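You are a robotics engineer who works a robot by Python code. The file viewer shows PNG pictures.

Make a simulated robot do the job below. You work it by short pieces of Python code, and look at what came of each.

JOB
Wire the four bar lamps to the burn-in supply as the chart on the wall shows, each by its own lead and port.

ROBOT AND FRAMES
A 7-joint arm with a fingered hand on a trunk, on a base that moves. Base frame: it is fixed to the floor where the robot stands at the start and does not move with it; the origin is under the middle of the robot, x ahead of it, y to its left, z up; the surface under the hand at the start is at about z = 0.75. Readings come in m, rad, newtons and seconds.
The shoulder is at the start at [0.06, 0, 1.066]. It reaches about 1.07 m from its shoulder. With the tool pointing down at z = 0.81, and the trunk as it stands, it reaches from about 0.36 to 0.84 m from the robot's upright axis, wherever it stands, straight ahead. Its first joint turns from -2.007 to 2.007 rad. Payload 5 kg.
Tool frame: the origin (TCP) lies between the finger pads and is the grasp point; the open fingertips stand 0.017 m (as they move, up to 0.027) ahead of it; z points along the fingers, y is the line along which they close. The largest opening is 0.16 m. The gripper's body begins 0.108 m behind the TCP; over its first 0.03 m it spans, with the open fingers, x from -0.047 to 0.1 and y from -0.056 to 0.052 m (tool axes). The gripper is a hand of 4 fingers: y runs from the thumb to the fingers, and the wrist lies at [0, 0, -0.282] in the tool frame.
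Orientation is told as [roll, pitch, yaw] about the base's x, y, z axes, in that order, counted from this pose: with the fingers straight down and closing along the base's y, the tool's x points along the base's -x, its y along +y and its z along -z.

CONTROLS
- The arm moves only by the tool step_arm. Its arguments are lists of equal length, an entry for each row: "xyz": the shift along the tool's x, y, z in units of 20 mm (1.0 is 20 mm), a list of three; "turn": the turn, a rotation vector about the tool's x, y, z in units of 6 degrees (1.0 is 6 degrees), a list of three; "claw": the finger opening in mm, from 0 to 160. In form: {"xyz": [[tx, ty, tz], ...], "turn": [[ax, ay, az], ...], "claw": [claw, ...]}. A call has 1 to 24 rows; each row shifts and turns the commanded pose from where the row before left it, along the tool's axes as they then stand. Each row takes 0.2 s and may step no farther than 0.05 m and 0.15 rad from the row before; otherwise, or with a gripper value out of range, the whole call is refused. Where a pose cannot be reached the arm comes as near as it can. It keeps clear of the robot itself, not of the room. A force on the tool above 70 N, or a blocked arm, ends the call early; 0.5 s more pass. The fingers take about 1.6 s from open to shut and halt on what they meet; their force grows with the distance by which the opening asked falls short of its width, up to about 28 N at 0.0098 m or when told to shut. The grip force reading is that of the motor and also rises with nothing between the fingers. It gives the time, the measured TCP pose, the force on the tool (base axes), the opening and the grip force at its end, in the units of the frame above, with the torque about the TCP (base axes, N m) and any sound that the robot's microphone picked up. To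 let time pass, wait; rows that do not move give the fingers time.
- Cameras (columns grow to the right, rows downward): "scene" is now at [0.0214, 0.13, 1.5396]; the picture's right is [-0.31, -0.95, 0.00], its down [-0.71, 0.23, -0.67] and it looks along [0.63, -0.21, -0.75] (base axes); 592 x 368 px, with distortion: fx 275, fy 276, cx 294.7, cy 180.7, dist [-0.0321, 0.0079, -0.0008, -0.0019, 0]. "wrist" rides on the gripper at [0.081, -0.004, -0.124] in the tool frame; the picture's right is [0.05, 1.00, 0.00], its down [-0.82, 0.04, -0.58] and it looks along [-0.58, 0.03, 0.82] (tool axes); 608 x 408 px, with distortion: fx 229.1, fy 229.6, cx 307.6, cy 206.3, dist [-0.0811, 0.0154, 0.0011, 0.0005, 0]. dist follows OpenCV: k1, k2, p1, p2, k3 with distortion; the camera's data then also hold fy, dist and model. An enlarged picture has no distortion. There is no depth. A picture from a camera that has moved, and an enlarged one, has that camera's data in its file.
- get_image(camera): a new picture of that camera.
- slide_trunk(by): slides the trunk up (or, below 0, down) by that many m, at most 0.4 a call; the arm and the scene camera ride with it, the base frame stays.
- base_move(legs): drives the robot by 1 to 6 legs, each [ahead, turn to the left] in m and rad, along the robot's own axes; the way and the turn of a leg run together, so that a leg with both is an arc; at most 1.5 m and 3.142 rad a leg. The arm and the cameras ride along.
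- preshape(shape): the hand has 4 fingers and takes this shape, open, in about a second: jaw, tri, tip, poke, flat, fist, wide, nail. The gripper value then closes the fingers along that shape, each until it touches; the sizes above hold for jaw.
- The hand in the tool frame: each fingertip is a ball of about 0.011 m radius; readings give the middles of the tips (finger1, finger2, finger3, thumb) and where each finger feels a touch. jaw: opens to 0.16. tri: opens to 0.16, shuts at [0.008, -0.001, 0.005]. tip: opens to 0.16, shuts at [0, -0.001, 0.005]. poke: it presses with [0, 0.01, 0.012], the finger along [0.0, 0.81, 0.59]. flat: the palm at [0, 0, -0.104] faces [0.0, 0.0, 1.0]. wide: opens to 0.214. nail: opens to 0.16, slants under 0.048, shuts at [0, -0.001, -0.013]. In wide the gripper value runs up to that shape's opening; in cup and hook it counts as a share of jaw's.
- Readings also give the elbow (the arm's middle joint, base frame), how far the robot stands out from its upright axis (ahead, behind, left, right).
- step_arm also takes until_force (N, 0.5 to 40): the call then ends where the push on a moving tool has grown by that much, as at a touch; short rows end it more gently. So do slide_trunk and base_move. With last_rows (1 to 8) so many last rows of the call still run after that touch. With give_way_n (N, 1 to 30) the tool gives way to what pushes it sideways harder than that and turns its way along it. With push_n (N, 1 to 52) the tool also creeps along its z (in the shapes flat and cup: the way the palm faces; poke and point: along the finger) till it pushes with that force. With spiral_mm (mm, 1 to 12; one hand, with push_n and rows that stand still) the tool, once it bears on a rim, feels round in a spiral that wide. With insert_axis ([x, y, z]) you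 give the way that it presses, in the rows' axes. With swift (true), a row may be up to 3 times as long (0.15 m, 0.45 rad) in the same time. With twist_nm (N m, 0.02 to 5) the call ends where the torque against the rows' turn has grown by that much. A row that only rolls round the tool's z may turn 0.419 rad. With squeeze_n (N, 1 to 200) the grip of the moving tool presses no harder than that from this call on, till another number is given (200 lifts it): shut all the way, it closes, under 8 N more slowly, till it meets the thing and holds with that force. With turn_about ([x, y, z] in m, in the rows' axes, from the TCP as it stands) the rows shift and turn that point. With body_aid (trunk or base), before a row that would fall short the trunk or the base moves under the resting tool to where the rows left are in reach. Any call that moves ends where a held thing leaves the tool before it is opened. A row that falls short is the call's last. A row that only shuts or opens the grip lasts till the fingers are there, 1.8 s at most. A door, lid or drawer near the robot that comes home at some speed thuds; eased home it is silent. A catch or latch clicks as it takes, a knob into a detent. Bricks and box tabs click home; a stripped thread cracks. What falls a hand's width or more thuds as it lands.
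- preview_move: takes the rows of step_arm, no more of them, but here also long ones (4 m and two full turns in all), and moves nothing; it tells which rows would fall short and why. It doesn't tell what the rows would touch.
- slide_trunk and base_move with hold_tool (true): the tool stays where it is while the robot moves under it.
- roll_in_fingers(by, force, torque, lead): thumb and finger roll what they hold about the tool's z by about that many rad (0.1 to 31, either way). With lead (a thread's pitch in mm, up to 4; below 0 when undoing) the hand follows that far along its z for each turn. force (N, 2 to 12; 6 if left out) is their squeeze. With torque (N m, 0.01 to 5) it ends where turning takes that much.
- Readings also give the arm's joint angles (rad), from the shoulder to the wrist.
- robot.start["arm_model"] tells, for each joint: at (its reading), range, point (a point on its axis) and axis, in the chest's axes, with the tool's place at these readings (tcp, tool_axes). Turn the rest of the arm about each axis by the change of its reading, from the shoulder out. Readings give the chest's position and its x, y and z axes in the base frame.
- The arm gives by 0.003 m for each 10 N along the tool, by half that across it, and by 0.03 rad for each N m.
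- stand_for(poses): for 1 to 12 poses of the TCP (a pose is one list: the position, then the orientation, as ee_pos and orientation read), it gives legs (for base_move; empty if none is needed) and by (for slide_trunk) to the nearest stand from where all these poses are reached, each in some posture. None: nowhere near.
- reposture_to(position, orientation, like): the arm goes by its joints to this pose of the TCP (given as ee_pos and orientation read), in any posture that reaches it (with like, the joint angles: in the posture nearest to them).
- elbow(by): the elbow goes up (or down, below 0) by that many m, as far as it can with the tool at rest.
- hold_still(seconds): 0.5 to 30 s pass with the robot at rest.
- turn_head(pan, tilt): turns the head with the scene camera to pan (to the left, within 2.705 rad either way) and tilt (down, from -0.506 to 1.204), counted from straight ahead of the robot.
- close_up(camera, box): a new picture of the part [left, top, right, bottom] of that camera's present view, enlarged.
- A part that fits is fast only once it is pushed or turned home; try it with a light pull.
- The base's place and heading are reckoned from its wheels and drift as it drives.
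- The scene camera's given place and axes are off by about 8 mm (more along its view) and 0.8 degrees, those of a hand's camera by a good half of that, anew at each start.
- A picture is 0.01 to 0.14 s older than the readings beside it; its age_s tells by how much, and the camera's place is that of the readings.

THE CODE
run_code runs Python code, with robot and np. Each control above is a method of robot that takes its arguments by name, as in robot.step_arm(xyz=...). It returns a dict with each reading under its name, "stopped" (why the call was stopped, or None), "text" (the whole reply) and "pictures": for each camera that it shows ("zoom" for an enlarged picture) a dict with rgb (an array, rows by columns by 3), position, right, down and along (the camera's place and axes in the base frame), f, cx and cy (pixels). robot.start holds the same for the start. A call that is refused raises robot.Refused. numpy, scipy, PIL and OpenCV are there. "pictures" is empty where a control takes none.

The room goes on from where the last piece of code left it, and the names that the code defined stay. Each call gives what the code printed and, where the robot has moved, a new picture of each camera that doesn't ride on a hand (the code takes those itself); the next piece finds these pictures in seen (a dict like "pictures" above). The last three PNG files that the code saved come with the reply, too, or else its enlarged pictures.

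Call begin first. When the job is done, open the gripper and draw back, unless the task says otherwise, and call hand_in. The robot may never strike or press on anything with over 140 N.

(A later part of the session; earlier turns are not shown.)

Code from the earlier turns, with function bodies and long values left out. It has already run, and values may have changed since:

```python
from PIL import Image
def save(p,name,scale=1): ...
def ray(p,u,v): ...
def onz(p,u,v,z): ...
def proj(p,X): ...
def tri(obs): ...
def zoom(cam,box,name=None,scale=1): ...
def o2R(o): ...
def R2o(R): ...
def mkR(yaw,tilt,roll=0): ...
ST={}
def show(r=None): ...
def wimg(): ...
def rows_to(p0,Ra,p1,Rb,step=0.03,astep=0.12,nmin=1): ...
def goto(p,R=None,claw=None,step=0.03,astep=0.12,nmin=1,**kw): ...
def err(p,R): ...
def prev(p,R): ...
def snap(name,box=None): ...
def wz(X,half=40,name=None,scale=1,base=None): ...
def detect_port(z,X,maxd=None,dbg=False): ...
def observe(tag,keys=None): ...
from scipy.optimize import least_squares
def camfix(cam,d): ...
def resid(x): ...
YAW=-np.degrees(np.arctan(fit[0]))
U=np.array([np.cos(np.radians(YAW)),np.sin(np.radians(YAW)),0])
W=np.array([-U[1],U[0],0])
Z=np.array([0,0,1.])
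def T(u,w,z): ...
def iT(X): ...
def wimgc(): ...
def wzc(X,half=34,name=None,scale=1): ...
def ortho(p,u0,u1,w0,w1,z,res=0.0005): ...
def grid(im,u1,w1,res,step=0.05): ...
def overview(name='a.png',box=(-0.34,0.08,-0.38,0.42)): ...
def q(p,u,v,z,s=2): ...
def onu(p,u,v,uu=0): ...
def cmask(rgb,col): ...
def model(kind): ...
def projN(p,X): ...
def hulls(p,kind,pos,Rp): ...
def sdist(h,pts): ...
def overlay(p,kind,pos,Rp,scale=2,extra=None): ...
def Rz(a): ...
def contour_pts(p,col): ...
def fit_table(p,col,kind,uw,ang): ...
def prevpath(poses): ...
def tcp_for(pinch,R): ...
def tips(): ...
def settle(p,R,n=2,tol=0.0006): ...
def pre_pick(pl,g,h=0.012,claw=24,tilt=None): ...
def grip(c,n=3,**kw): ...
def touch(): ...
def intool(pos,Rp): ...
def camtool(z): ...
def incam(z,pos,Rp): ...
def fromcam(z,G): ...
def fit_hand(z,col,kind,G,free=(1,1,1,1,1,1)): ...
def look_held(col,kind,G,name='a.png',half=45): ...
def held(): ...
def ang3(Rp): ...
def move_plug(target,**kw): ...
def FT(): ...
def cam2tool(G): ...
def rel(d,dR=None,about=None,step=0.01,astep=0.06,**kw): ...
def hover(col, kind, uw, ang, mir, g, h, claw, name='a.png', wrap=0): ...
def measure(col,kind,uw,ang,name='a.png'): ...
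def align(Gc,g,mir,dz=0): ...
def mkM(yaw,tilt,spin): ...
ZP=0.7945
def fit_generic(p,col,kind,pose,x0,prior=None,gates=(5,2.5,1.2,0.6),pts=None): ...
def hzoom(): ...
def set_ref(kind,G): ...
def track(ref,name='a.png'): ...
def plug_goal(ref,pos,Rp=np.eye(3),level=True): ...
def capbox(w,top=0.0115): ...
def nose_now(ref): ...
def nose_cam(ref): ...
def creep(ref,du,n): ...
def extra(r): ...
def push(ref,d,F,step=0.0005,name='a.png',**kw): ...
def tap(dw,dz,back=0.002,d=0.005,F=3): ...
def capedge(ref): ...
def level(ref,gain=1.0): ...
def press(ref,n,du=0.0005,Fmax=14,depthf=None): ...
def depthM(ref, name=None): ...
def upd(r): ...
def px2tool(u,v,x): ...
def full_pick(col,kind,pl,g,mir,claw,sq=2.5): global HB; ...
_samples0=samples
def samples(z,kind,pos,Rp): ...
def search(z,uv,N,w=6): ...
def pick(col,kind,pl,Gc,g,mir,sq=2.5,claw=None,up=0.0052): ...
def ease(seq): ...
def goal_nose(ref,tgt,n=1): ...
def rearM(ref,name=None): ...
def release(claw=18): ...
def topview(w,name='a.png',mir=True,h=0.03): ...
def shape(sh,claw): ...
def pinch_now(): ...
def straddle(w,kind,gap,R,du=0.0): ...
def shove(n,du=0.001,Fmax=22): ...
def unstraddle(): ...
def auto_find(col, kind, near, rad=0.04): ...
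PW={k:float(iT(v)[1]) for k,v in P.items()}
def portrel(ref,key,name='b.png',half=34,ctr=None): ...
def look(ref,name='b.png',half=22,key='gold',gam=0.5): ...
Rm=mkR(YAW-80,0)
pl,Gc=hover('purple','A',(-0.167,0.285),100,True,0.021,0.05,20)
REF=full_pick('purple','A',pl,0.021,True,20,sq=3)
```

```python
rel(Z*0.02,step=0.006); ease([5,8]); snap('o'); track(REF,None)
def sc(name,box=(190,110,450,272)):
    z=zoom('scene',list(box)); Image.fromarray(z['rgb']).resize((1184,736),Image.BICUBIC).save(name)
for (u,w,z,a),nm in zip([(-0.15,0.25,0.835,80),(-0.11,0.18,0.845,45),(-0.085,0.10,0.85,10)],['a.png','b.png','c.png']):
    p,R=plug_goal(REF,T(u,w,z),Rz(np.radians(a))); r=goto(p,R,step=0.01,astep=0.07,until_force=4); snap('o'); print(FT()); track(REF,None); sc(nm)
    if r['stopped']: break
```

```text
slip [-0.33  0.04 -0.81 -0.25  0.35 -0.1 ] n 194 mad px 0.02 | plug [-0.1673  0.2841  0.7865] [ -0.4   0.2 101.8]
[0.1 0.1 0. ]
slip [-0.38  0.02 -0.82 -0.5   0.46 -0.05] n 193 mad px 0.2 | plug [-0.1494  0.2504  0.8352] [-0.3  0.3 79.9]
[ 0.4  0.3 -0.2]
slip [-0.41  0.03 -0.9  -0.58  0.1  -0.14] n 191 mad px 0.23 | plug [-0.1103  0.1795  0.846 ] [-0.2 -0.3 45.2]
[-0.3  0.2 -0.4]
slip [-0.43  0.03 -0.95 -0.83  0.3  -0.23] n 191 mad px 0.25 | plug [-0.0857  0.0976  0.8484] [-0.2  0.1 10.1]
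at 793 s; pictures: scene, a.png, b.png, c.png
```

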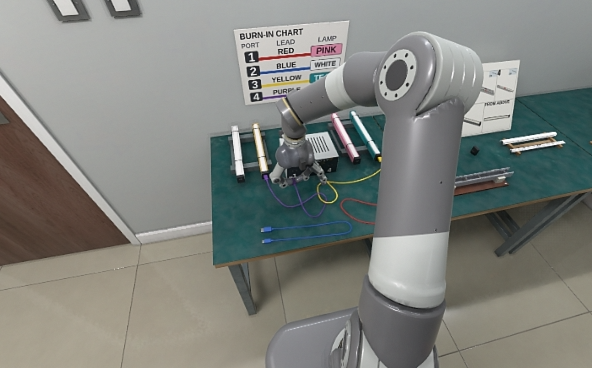

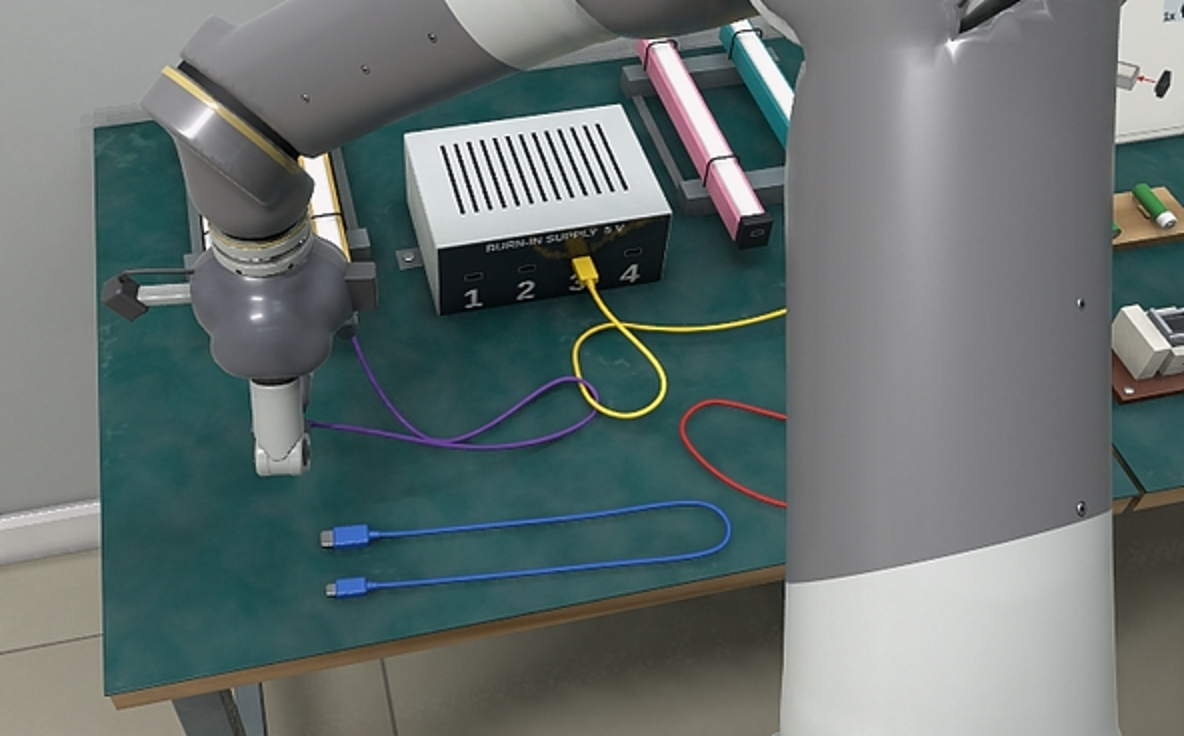

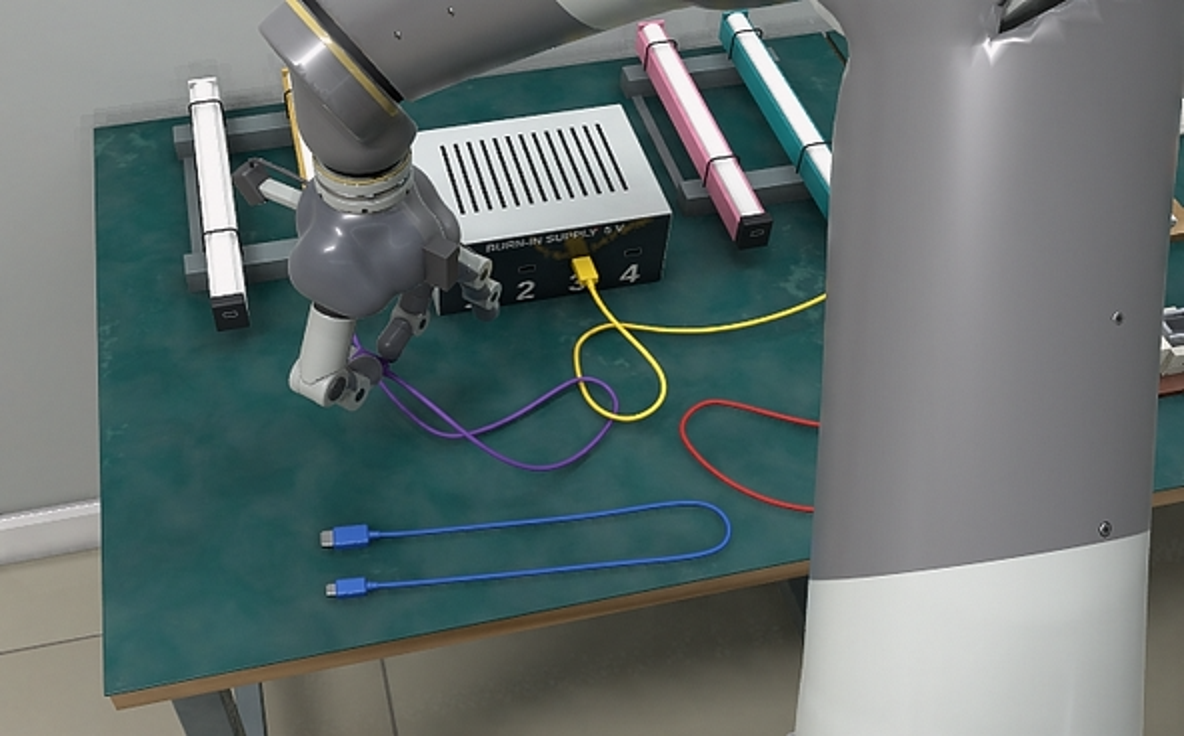

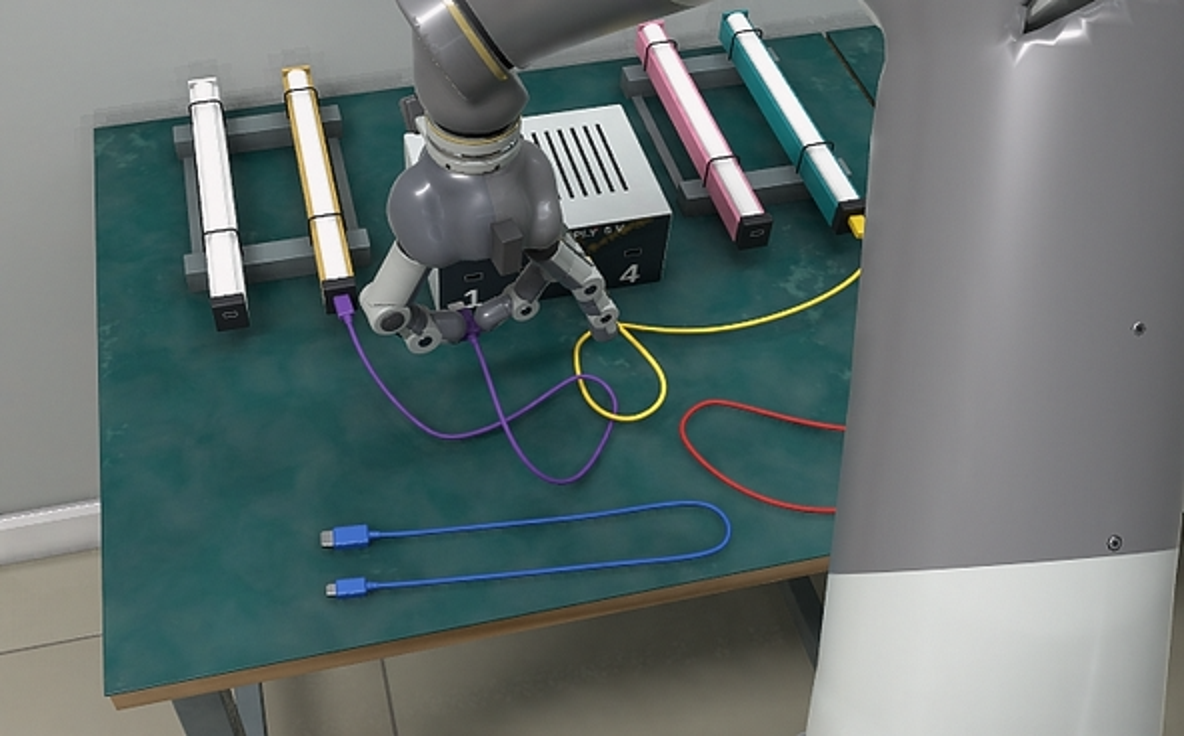

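```python
for (u,w,z,a),nm in zip([(-0.06,0.02,0.85,0),(-0.045,-0.056,0.835,0),(-0.04,-0.056,ZP+0.002,0)],['a.png','b.png','c.png']):
    p,R=plug_goal(REF,T(u,w,z),Rz(np.radians(a))); r=goto(p,R,step=0.008,astep=0.07,until_force=3); snap('o'); print(FT(),touch()); track(REF,None); sc(nm)
    if r['stopped']: break
Image.fromarray(wimg()['rgb']).resize((1216,816)).save('d.png'); print([iT(t).round(4) for t in tips()])
```

```text
[0.6 0.1 0. ] ['touch: [-, [0.0022, 0.006, -0.002], -, [0.001, -0.0087, -0.0017]]']
slip [-0.46  0.05 -0.9  -0.47  0.47 -0.22] n 190 mad px 0.24 | plug [-0.0608  0.0198  0.8532] [ 0.4  0.1 -0.3]
[ 0.2 -0.  -0.3] ['touch: [-, [0.0015, 0.008, -0.0024], -, [0.0015, -0.0089, -0.0024]]']
slip [-0.6   0.07 -1.1  -0.65  0.7  -0.2 ] n 192 mad px 0.23 | plug [-0.0441 -0.055   0.833 ] [-0.3  0.2 -0.1]
[-0.2 -0.  -0.2] ['touch: [-, [0.0016, 0.0072, -0.0022], -, [0.002, -0.0085, -0.0023]]']
slip [-0.59  0.08 -1.09 -0.93  0.67 -0.22] n 191 mad px 0.24 | plug [-0.0396 -0.0563  0.8   ] [-0.5 -0.1 -0.2]
[array([-0.0319, -0.1525,  0.7961]), array([-0.0613, -0.0716,  0.813 ]), array([-0.0922, -0.1524,  0.7953]), array([-0.061 , -0.0397,  0.8138])]
at 804 s; pictures: scene, b.png, c.png, d.png
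```

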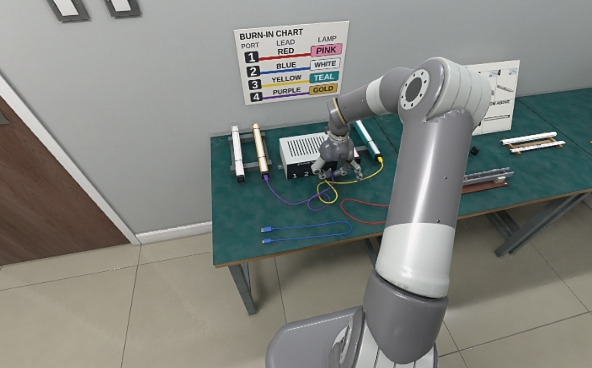

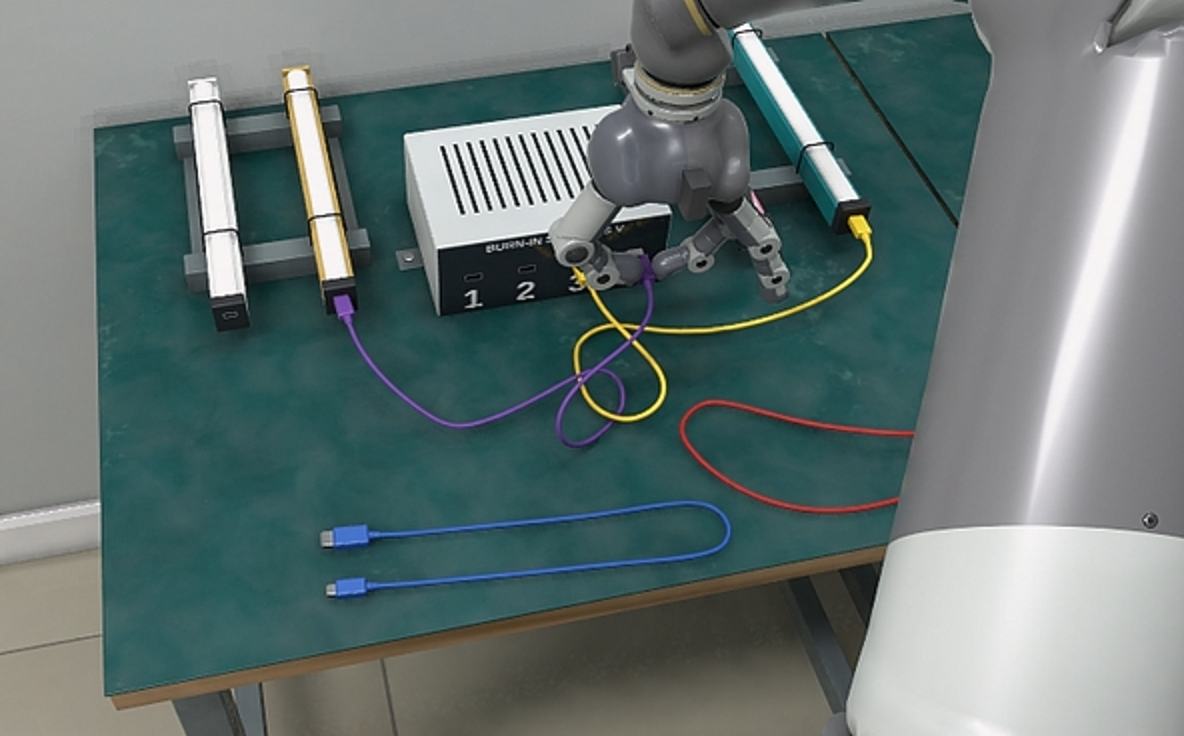

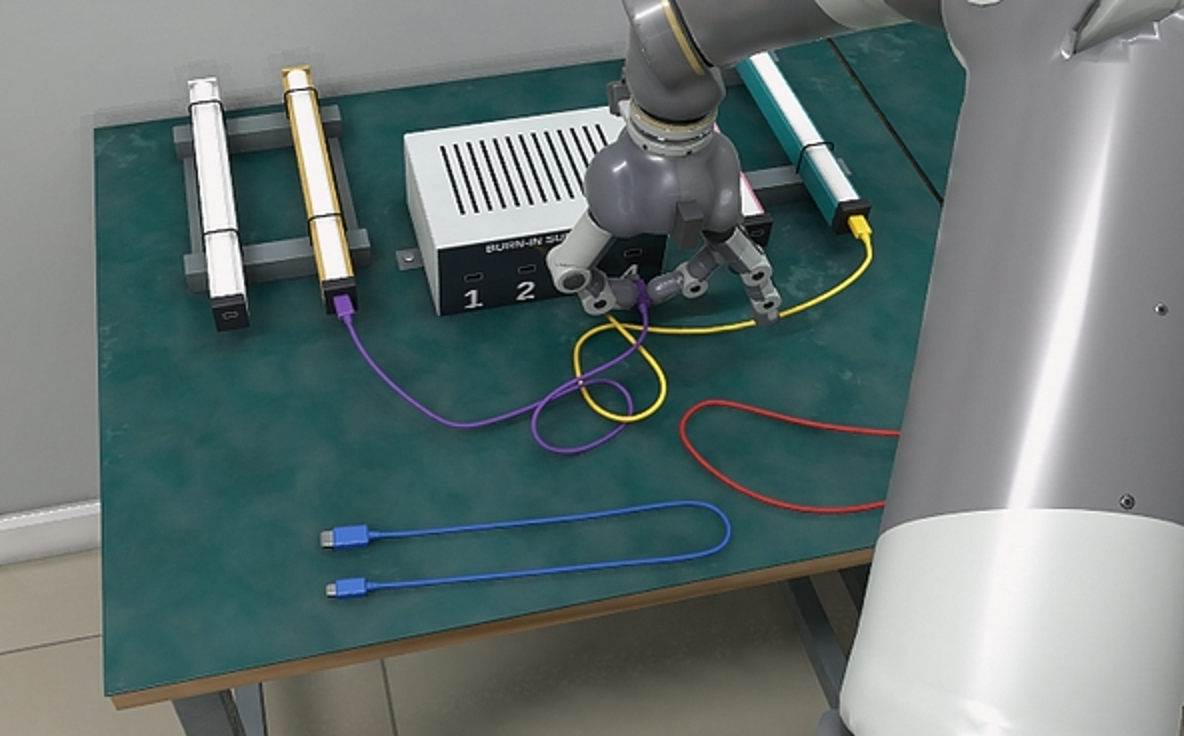

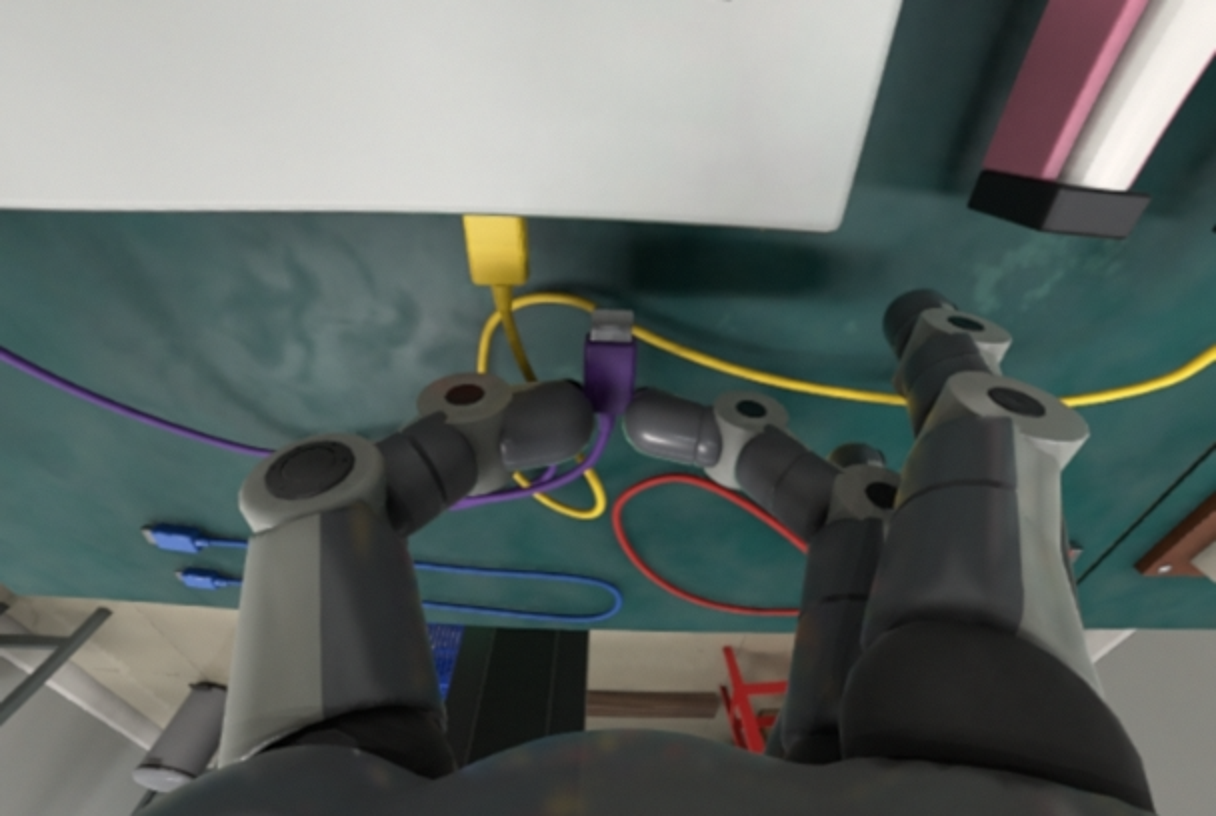

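```python
goal_nose(REF,[-0.024,-0.056,ZP+0.001]); snap('o'); print(FT(),touch()); track(REF,None)
z=wzc(T(-0.025,-0.042,ZP),40); im=overlay(z,'A',T(-0.0003,PW['p3'],ZP),Rz(np.radians(YAW))); Image.fromarray(im).save('a.png')
```

```text
[-0.1  0.1 -0.1] ['touch: [-, [0.0016, 0.0072, -0.002], -, [0.0016, -0.0086, -0.0023]]']
slip [-0.53  0.08 -1.11 -0.72  0.35 -0.25] n 192 mad px 0.23 | plug [-0.0353 -0.0567  0.7954] [-0.4 -0.3 -0.2]
at 805 s; pictures: scene, a.png
```

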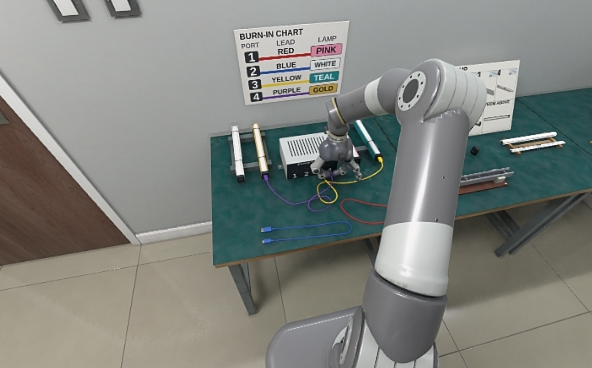

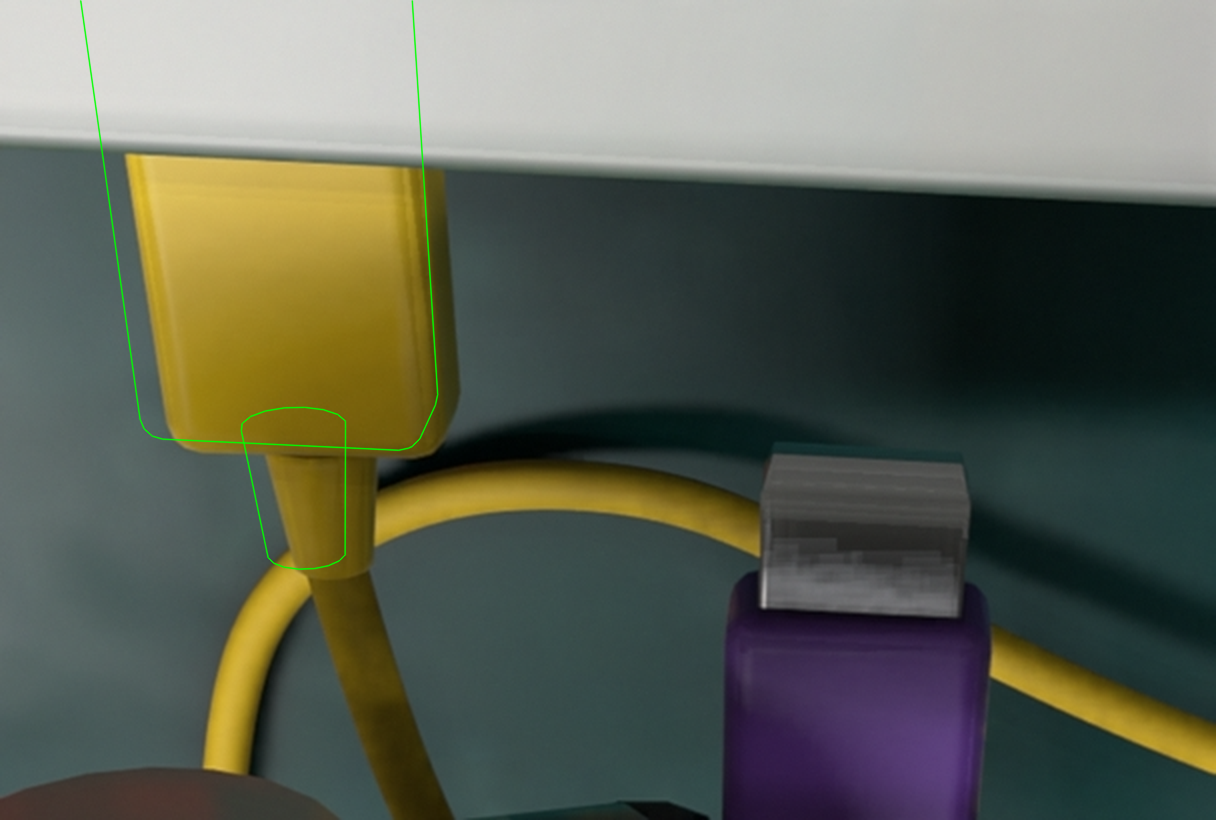

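```python
def fitseated(key,kind,name=None,umax=-0.016,half=36,free_u=False):
    z=wzc(T(-0.025,PW[key],ZP),half); R0_=Rz(np.radians(YAW)); x=np.zeros(4)
    def pose(x): return T(-0.0003+x[3]/1000,PW[key]+x[0]/1000,ZP+x[1]/1000),Rz(np.radians(YAW+x[2]))
    pos,Rp=pose(x); X,N,ids=_samples0(z,kind,pos,Rp); Xw=X@Rp.T+pos
    cam=z['position']; t=(0.834-cam[2])/(Xw[:,2]-cam[2]); uu=np.array([iT(cam+ti*(q-cam))[0] for ti,q in zip(t,Xw)])
    k0=(ids!=2)&((uu<-0.002)|(abs(PW[key])>0.1)); X,N=X[k0],N[k0]
    for w in (18,9,4,3):
        pos,Rp=pose(x); uv=projN(z,X@Rp.T+pos); d,g=search(z,uv,N,w); k=g>5; tgt=uv+N*d[:,None]
        def f(x):
            pos,Rp=pose(x); return np.r_[(((projN(z,X@Rp.T+pos)-tgt)*N).sum(1))[k],x*np.array([.05,.05,.3,.05 if free_u else 100])]
        x=least_squares(f,x,loss='soft_l1',f_scale=0.6).x
    pos,Rp=pose(x)
    if name: Image.fromarray(overlay(z,kind,pos,Rp)).save(name)
    return x
def yrel(ref,name=None):
    x=fitseated('p3','A',name); x2=fitseated('p3','A',None,free_u=True); n=nose_cam(ref)*1000; f=nose_now(ref)*1000
    print('yellow dw,dz,dyaw',x[:3].round(2),'free',x2.round(2),'| nose cam',n.round(1),'fk',f.round(1),'| rel w,z',round(n[1]-x[0],1),round(n[2]-x[1],1),FT())
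yrel(REF)
for i in range(4):
    r=rel(U*0.005,step=0.003,until_force=3); snap('o'); yrel(REF,'a.png')
    if r['stopped']: break
print(touch(),[iT(t).round(4) for t in tips()]); Image.fromarray(wimg()['rgb']).resize((1216,816)).save('d.png')
```

```text
yellow dw,dz,dyaw [-1.19  1.13  1.06] free [-0.7  -1.1   1.02 -1.02] | nose cam [-26.3 -56.7 795.4] fk [-25.2 -57.3 793.8] | rel w,z -55.5 794.3 [-0.1  0.1 -0.1]
yellow dw,dz,dyaw [ 0.13 -2.14  0.91] free [-0.42 -0.23  0.78  0.97] | nose cam [-18.6 -55.9 795.9] fk [-20.4 -54.5 795.1] | rel w,z -56.0 798.1 [-0.3  0.2  0.1]
yellow dw,dz,dyaw [0.26 0.31 1.13] free [ 0.55 -1.12  1.04 -0.74] | nose cam [-15.2 -55.2 796. ] fk [-14.  -55.8 796. ] | rel w,z -55.4 795.7 [ 0.   0.1 -0.1]
yellow dw,dz,dyaw [ 0.83 -1.9   0.83] free [ 0.55 -1.29  0.58  0.33] | nose cam [-10.2 -54.6 795.2] fk [-10.2 -55.2 795.5] | rel w,z -55.4 797.1 [-0.  -0.1  0.2]
yellow dw,dz,dyaw [ -8.89   0.89 -18.45] free [ -9.23  -7.38 -23.92  -6.21] | nose cam [ -3.5 -56.1 793. ] fk [ -7.4 -55.2 795.3] | rel w,z -47.2 792.1 [ 0.  -0.1 -0.2]
['touch: [-, [0.0027, 0.0072, -0.002], -, [0.001, -0.0089, -0.0014]]'] [array([-0.0078, -0.1508,  0.7919]), array([-0.0371, -0.0699,  0.8088]), array([-0.0681, -0.1507,  0.7911]), array([-0.0368, -0.038 ,  0.8096])]
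at 810 s; pictures: scene, a.png, d.png
```

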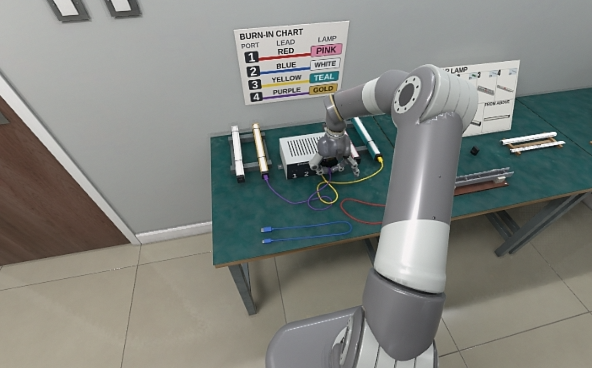

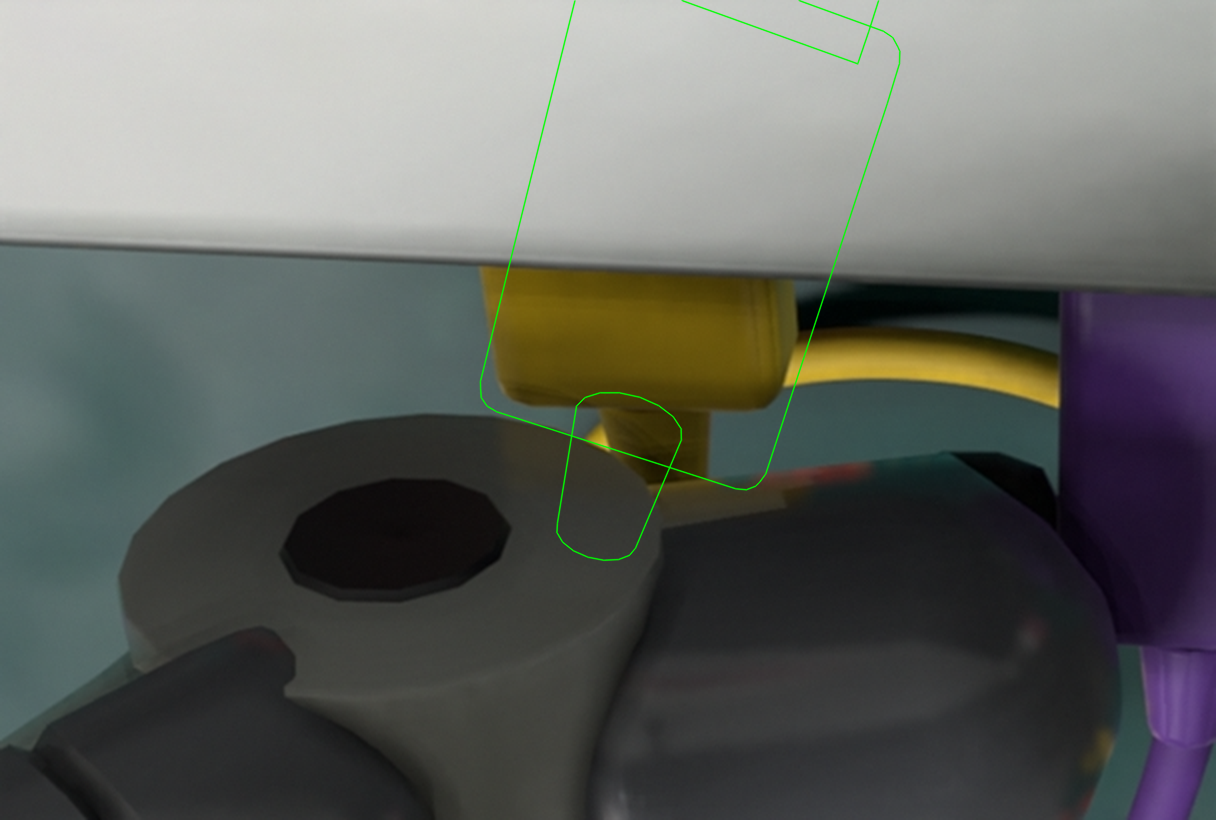

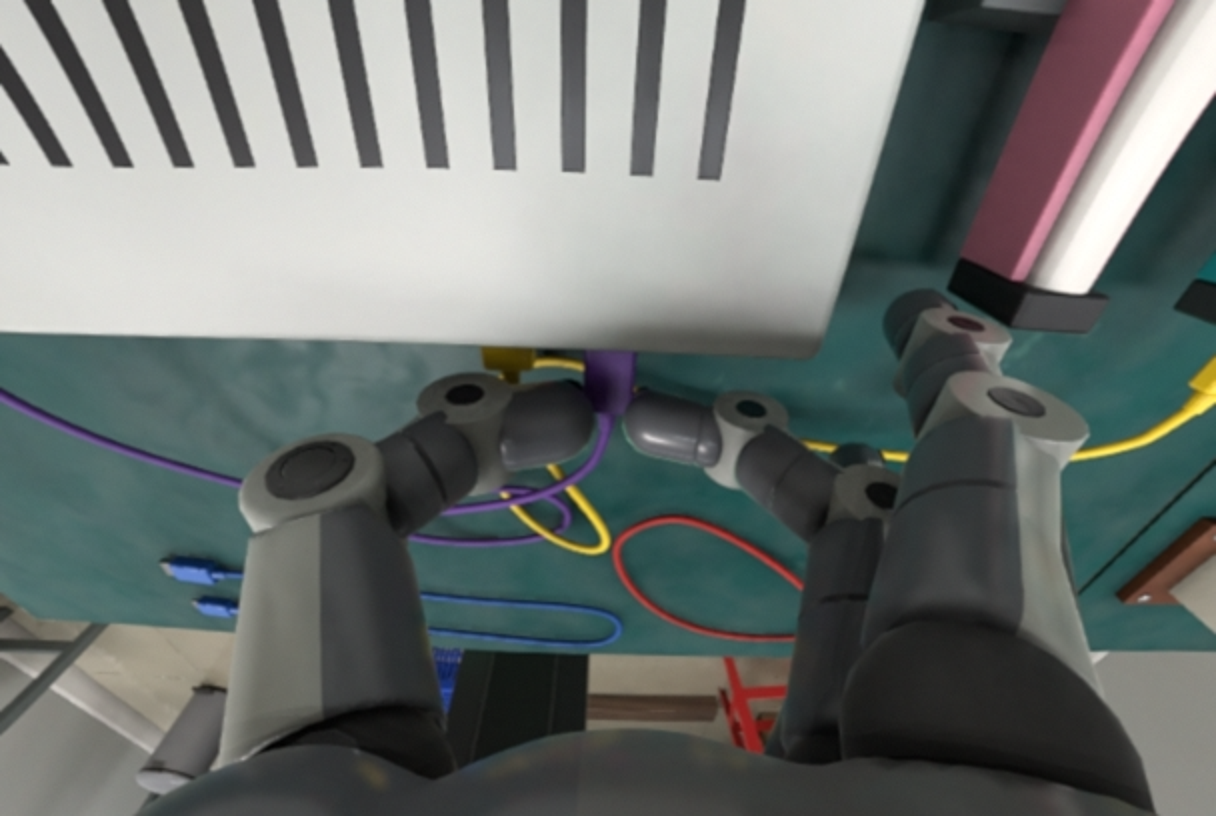

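```python
rel(-U*0.022,step=0.005); ease([14,22]); snap('o'); show(); track(REF,'a.png'); level(REF); track(REF,None)
goal_nose(REF,[-0.022,-0.057,ZP]); m=creep(REF,0.003,4); print(m)
d=np.array([-0.0025,-0.057,ZP-0.0002])-m; rel(U*d[0]+W*d[1]+Z*d[2],step=0.003,until_force=3); snap('o'); print(FT(),touch(),nose_now(REF),nose_cam(REF)); Image.fromarray(wimg()['rgb']).resize((1216,816)).save('d.png')
```

```text
t 813.4 p [0.7238, -0.2002, 0.7955] o [-1.000e-01  5.000e-01  1.738e+02] F [0.7, -0.1, 0.2] T [0.03, -0.04, 0.04] w 0.0047 gf 21.3 stop None
slip [ 0.46  0.75 -0.05 -5.44 -0.92 -0.43] n 188 mad px 0.26 | plug [-0.0328 -0.0543  0.7953] [-5.  -1.7 -0.4]
slip [-0.61  0.75 -1.85 -9.16  0.17 -0.04] n 191 mad px 0.26 | plug [-0.0365 -0.0537  0.7949] [-3.1  0.9  0.8]
[[ -9.7 -58.6 794.3]
 [ -9.  -58.9 793.9]
 [-10.1 -57.2 793.6]
 [ -9.9 -57.9 794.2]
 [-10.  -57.7 793. ]
 [-10.4 -57.4 793. ]
 [-10.1 -55.2 793.5]
 [-11.7 -56.2 793.5]]
[-0.0101262  -0.05739196  0.79362014]
[-0.1  0.4 -0.2] ['touch: [-, [0.0016, 0.0055, -0.0013], -, [0.0009, -0.0094, -0.0013]]'] [-0.00236066 -0.05709129  0.79508749] [-0.00204312 -0.05686124  0.79599737]
at 822 s; pictures: scene, a.png, d.png
```

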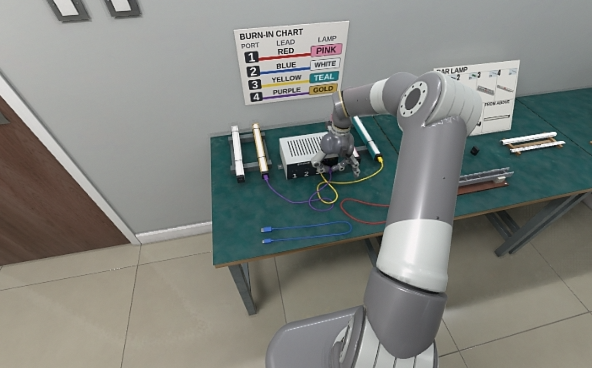

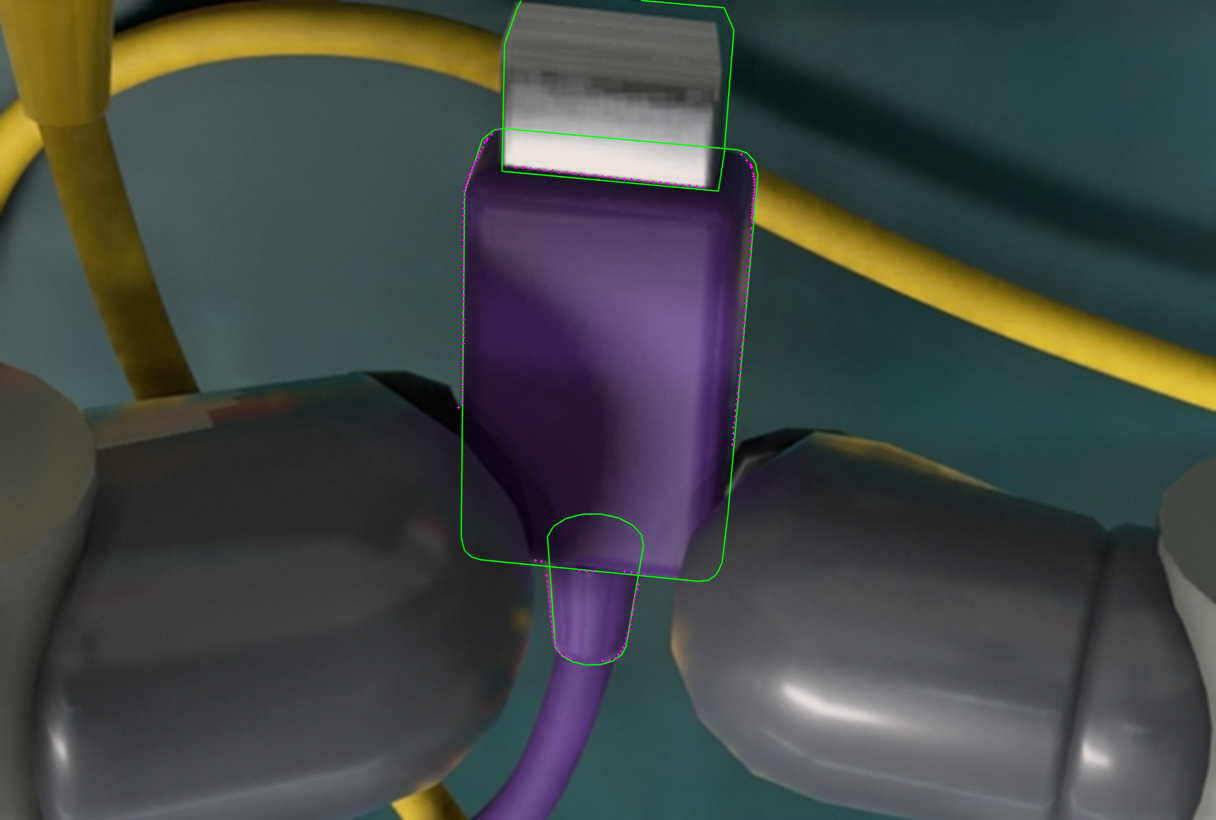

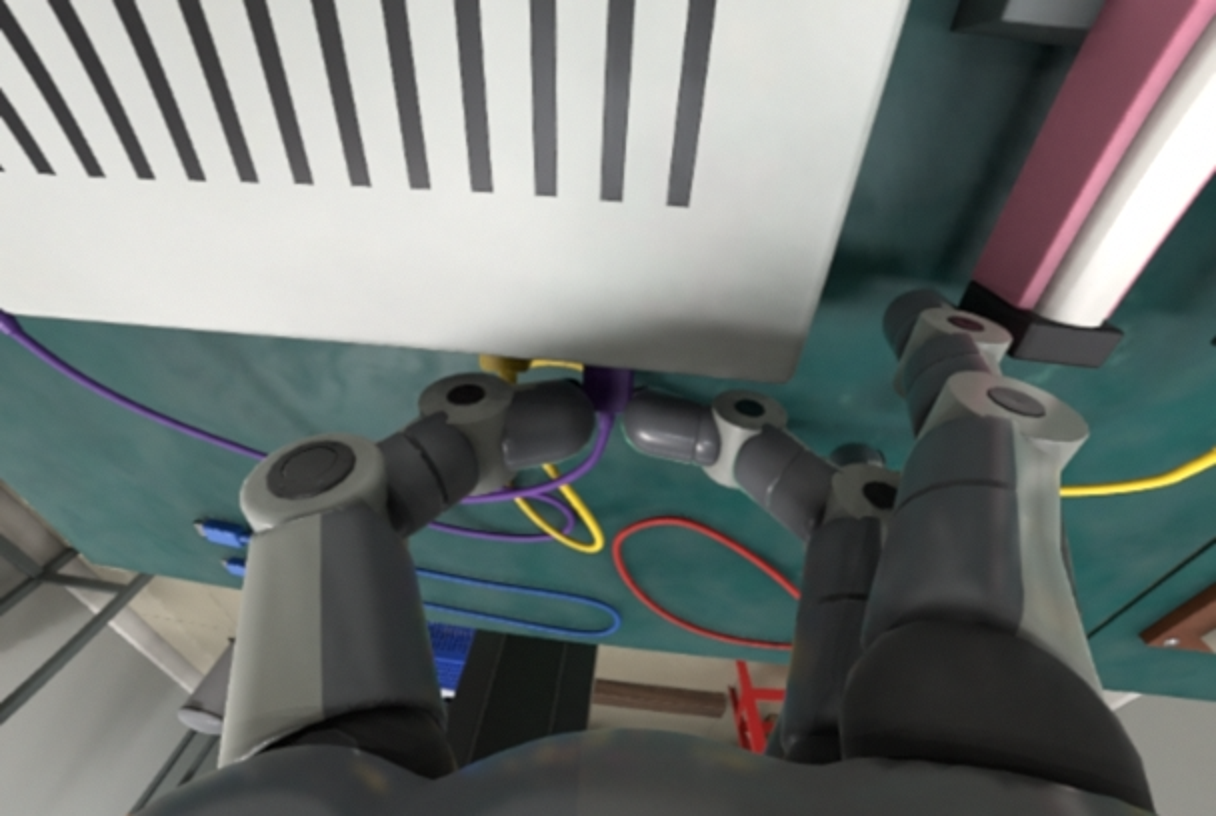

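```python
rel(-U*0.022,step=0.005); snap('o'); show(); track(REF,None); track(REF,'a.png'); print(touch(),ST['r']['fingertips']); upd(robot.hold_still(seconds=3)); track(REF,None); wzc(T(-0.04,-0.057,ZP),36,'b.png',2)
```

```text
t 823.6 p [0.7284, -0.2048, 0.7967] o [ -5.3  -1.  174.7] F [0.3, -0.8, -0.9] T [-0.01, -0.01, -0.01] w 0.0048 gf 22.1 stop None
slip [-0.55  0.28 -1.74 -3.15  0.42 -0.24] n 193 mad px 0.25 | plug [-0.0328 -0.0597  0.7946] [2.4 1.3 0.6]
slip [-0.54  0.28 -1.74 -3.13  0.37 -0.26] n 192 mad px 0.24 | plug [-0.0328 -0.0597  0.7947] [2.5 1.3 0.6]
['touch: [-, [0.0029, 0.0058, -0.0021], -, [0.0008, -0.0106, -0.0014]]'] [[0.0299, 0.0949, 0.005], [-0.0007, 0.0129, -0.0112], [-0.0304, 0.0946, 0.0052], [-0.0008, -0.0184, -0.0134]]
slip [-0.54  0.28 -1.74 -3.15  0.32 -0.26] n 193 mad px 0.24 | plug [-0.0328 -0.0598  0.7947] [2.4 1.2 0.6]
at 827 s; pictures: scene, a.png, b.png
```

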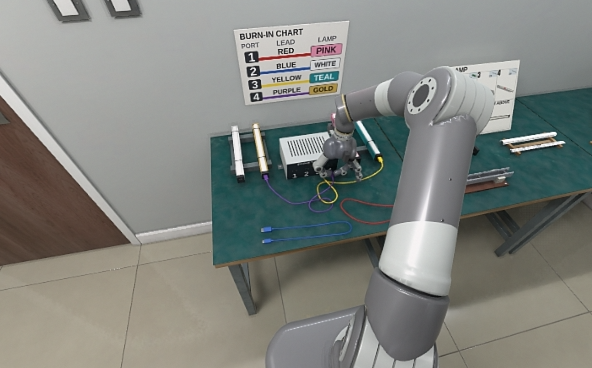

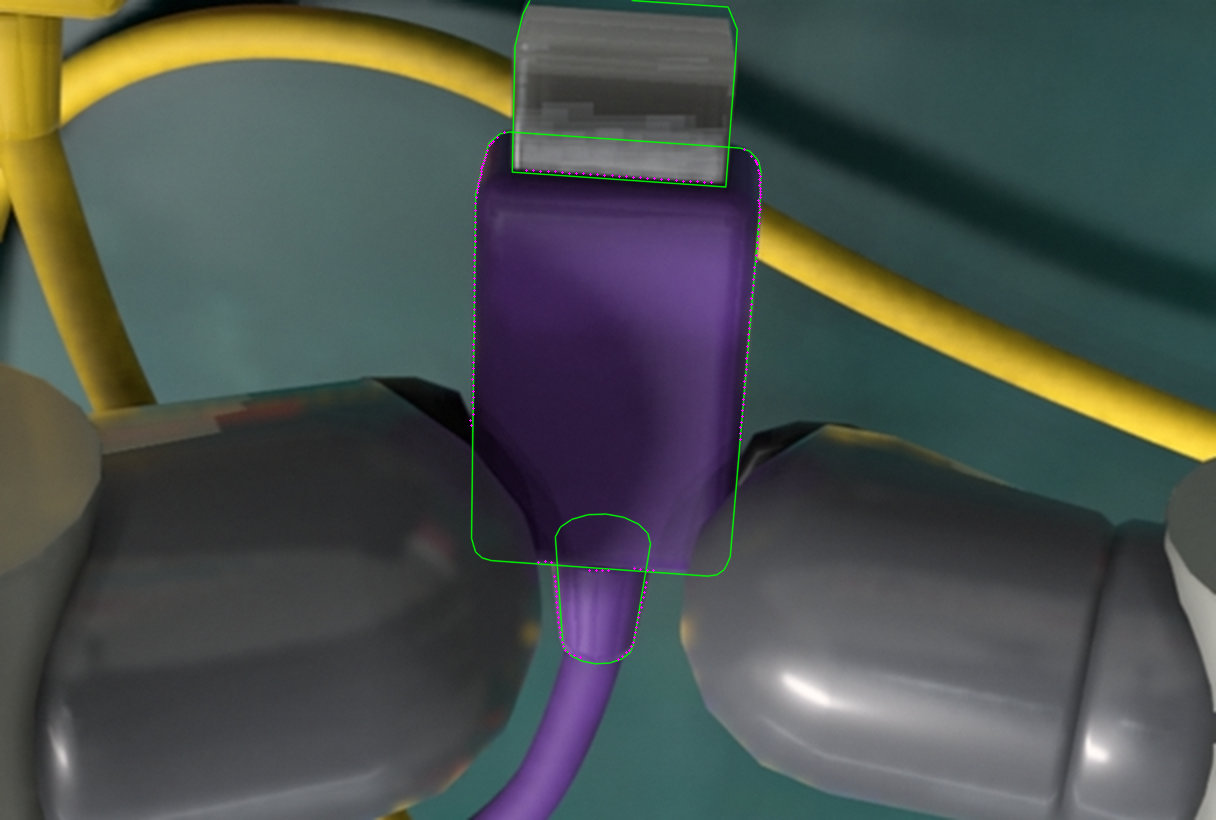

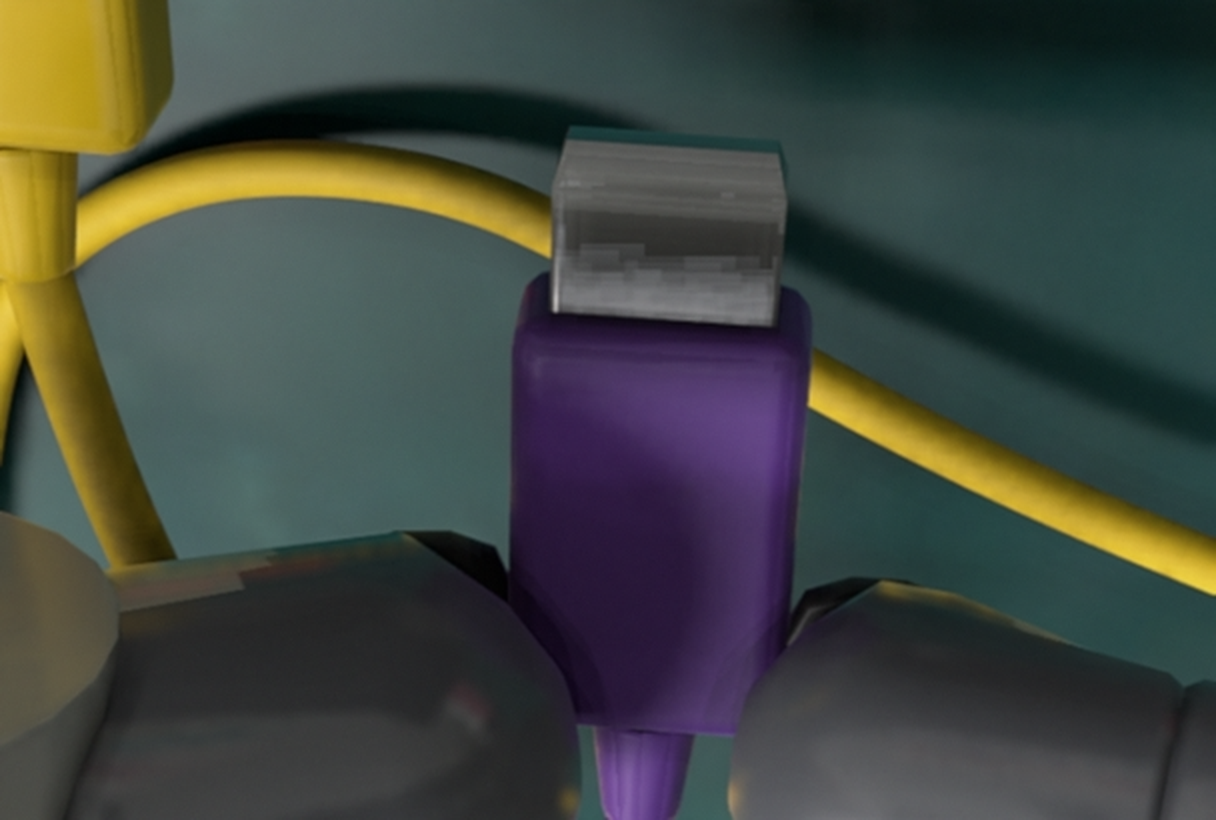

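```python
level(REF); track(REF,None)
goal_nose(REF,[-0.022,-0.056,ZP]); m=creep(REF,0.003,4); print(m)
d=np.array([-0.0025,-0.056,ZP-0.0002])-m; rel(U*d[0]+W*d[1]+Z*d[2],step=0.003,until_force=3); snap('o'); print(FT(),touch(),nose_now(REF),nose_cam(REF))
for i in range(4):
    rel(-W*0.003,step=0.003); snap('o'); print(FT(),touch()[0][:40],(nose_now(REF)*1000).round(1),(nose_cam(REF)*1000).round(1))
    if np.abs(FT()).max()>8: break
Image.fromarray(wimg()['rgb']).resize((1216,816)).save('d.png'); z=hzoom(); Image.fromarray(overlay(z,'A',*fromcam(z,REF['G']))).save('a.png')
```

```text
slip [-0.32 -0.37 -1.54  4.42 -0.09 -0.17] n 192 mad px 0.25 | plug [-0.0328 -0.0599  0.7952] [ 7.7 -0.5  0.2]
[[-10.6 -54.  794.4]
 [-10.1 -54.9 794.3]
 [-10.8 -54.2 793.1]
 [ -9.1 -55.3 792.9]
 [-10.9 -55.7 793.2]
 [ -9.7 -55.8 793.2]
 [-12.  -53.5 794.7]
 [-11.  -55.1 794. ]]
[-0.01050016 -0.05481006  0.7937303 ]
STOP stopped in row 1: the held thing left the tool; the commanded pose is now the measured one
[-0.5  0.1  0.4] [] [-0.01185809 -0.05357406  0.79461926] [-0.01085871 -0.05519363  0.79391075]
Traceback (most recent call last):
  File "code107", line 5, in <module>
    rel(-W*0.003,step=0.003); snap('o'); print(FT(),touch()[0][:40],(nose_now(REF)*1000).round(1),(nose_cam(REF)*1000).round(1))
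                                                    ~~~~~~~^^^
IndexError: list index out of range
at 836 s; pictures: scene, 2007_zoom.png
```

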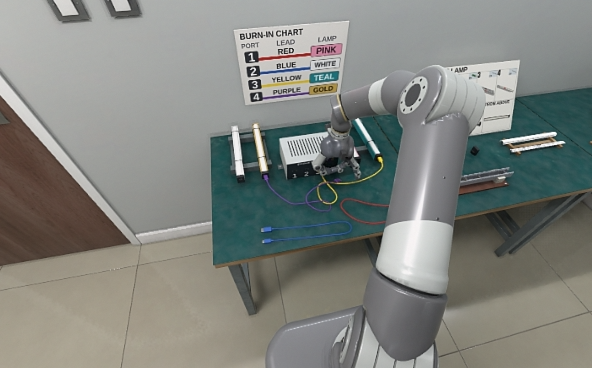

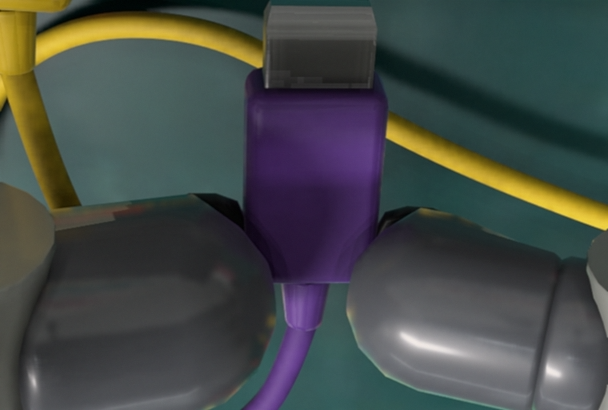

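```python
print(ST['r']['text']); sc('a.png',(280,140,380,202))
rel(-U*0.02+Z*0.05,step=0.006,until_force=3); grip(20,2); snap('o'); show(); sc('b.png',(270,130,400,211)); Image.fromarray(wimg()['rgb']).resize((1216,816)).save('c.png')
```

```text
time: 835.8
ee_pos: [0.7409, -0.2056, 0.7964]
orientation: [-0.053, 0.007, 3.042]
contact_force: [1.5, 0.1, 0.1]
mean force: [0.04, 0.24, -0.11]
ft_torque: [-0.02, 0.0, -0.02]
grip_width: 0.0001
gripper_force: 22.0
shape: nail
fingertips: [[0.0298, 0.0945, 0.0039], [0.0, 0.0058, -0.0151], [-0.03, 0.0947, 0.0047], [0.0001, -0.0117, -0.0132]]
joint angles: [0.571, 0.853, 0.504, 1.508, -0.695, 1.051, 1.333]
elbow: [0.4058, -0.1979, 1.2918]
trunk travel left (down, up): [-0.673, 0.317]
robot x, y, heading: [0.0867, -0.01, -0.105]
stands out: [0.774, 0.302, 0.345, 0.345]
chest position: [0.0899, -0.009, 1.0635]
chest axes: [[0.9945, -0.1044, -0.0001], [0.1044, 0.9945, 0.0], [0.0001, 0.0, 1.0]]
head pan, tilt: [-0.202, 0.85]
t 840.6 p [0.7216, -0.2039, 0.8462] o [ -3.    0.4 174.3] F [0.3, 0.0, -0.2] T [0.03, -0.04, 0.0] w 0.0206 gf 0.1 stop None
at 841 s; pictures: scene, a.png, b.png, c.png
```

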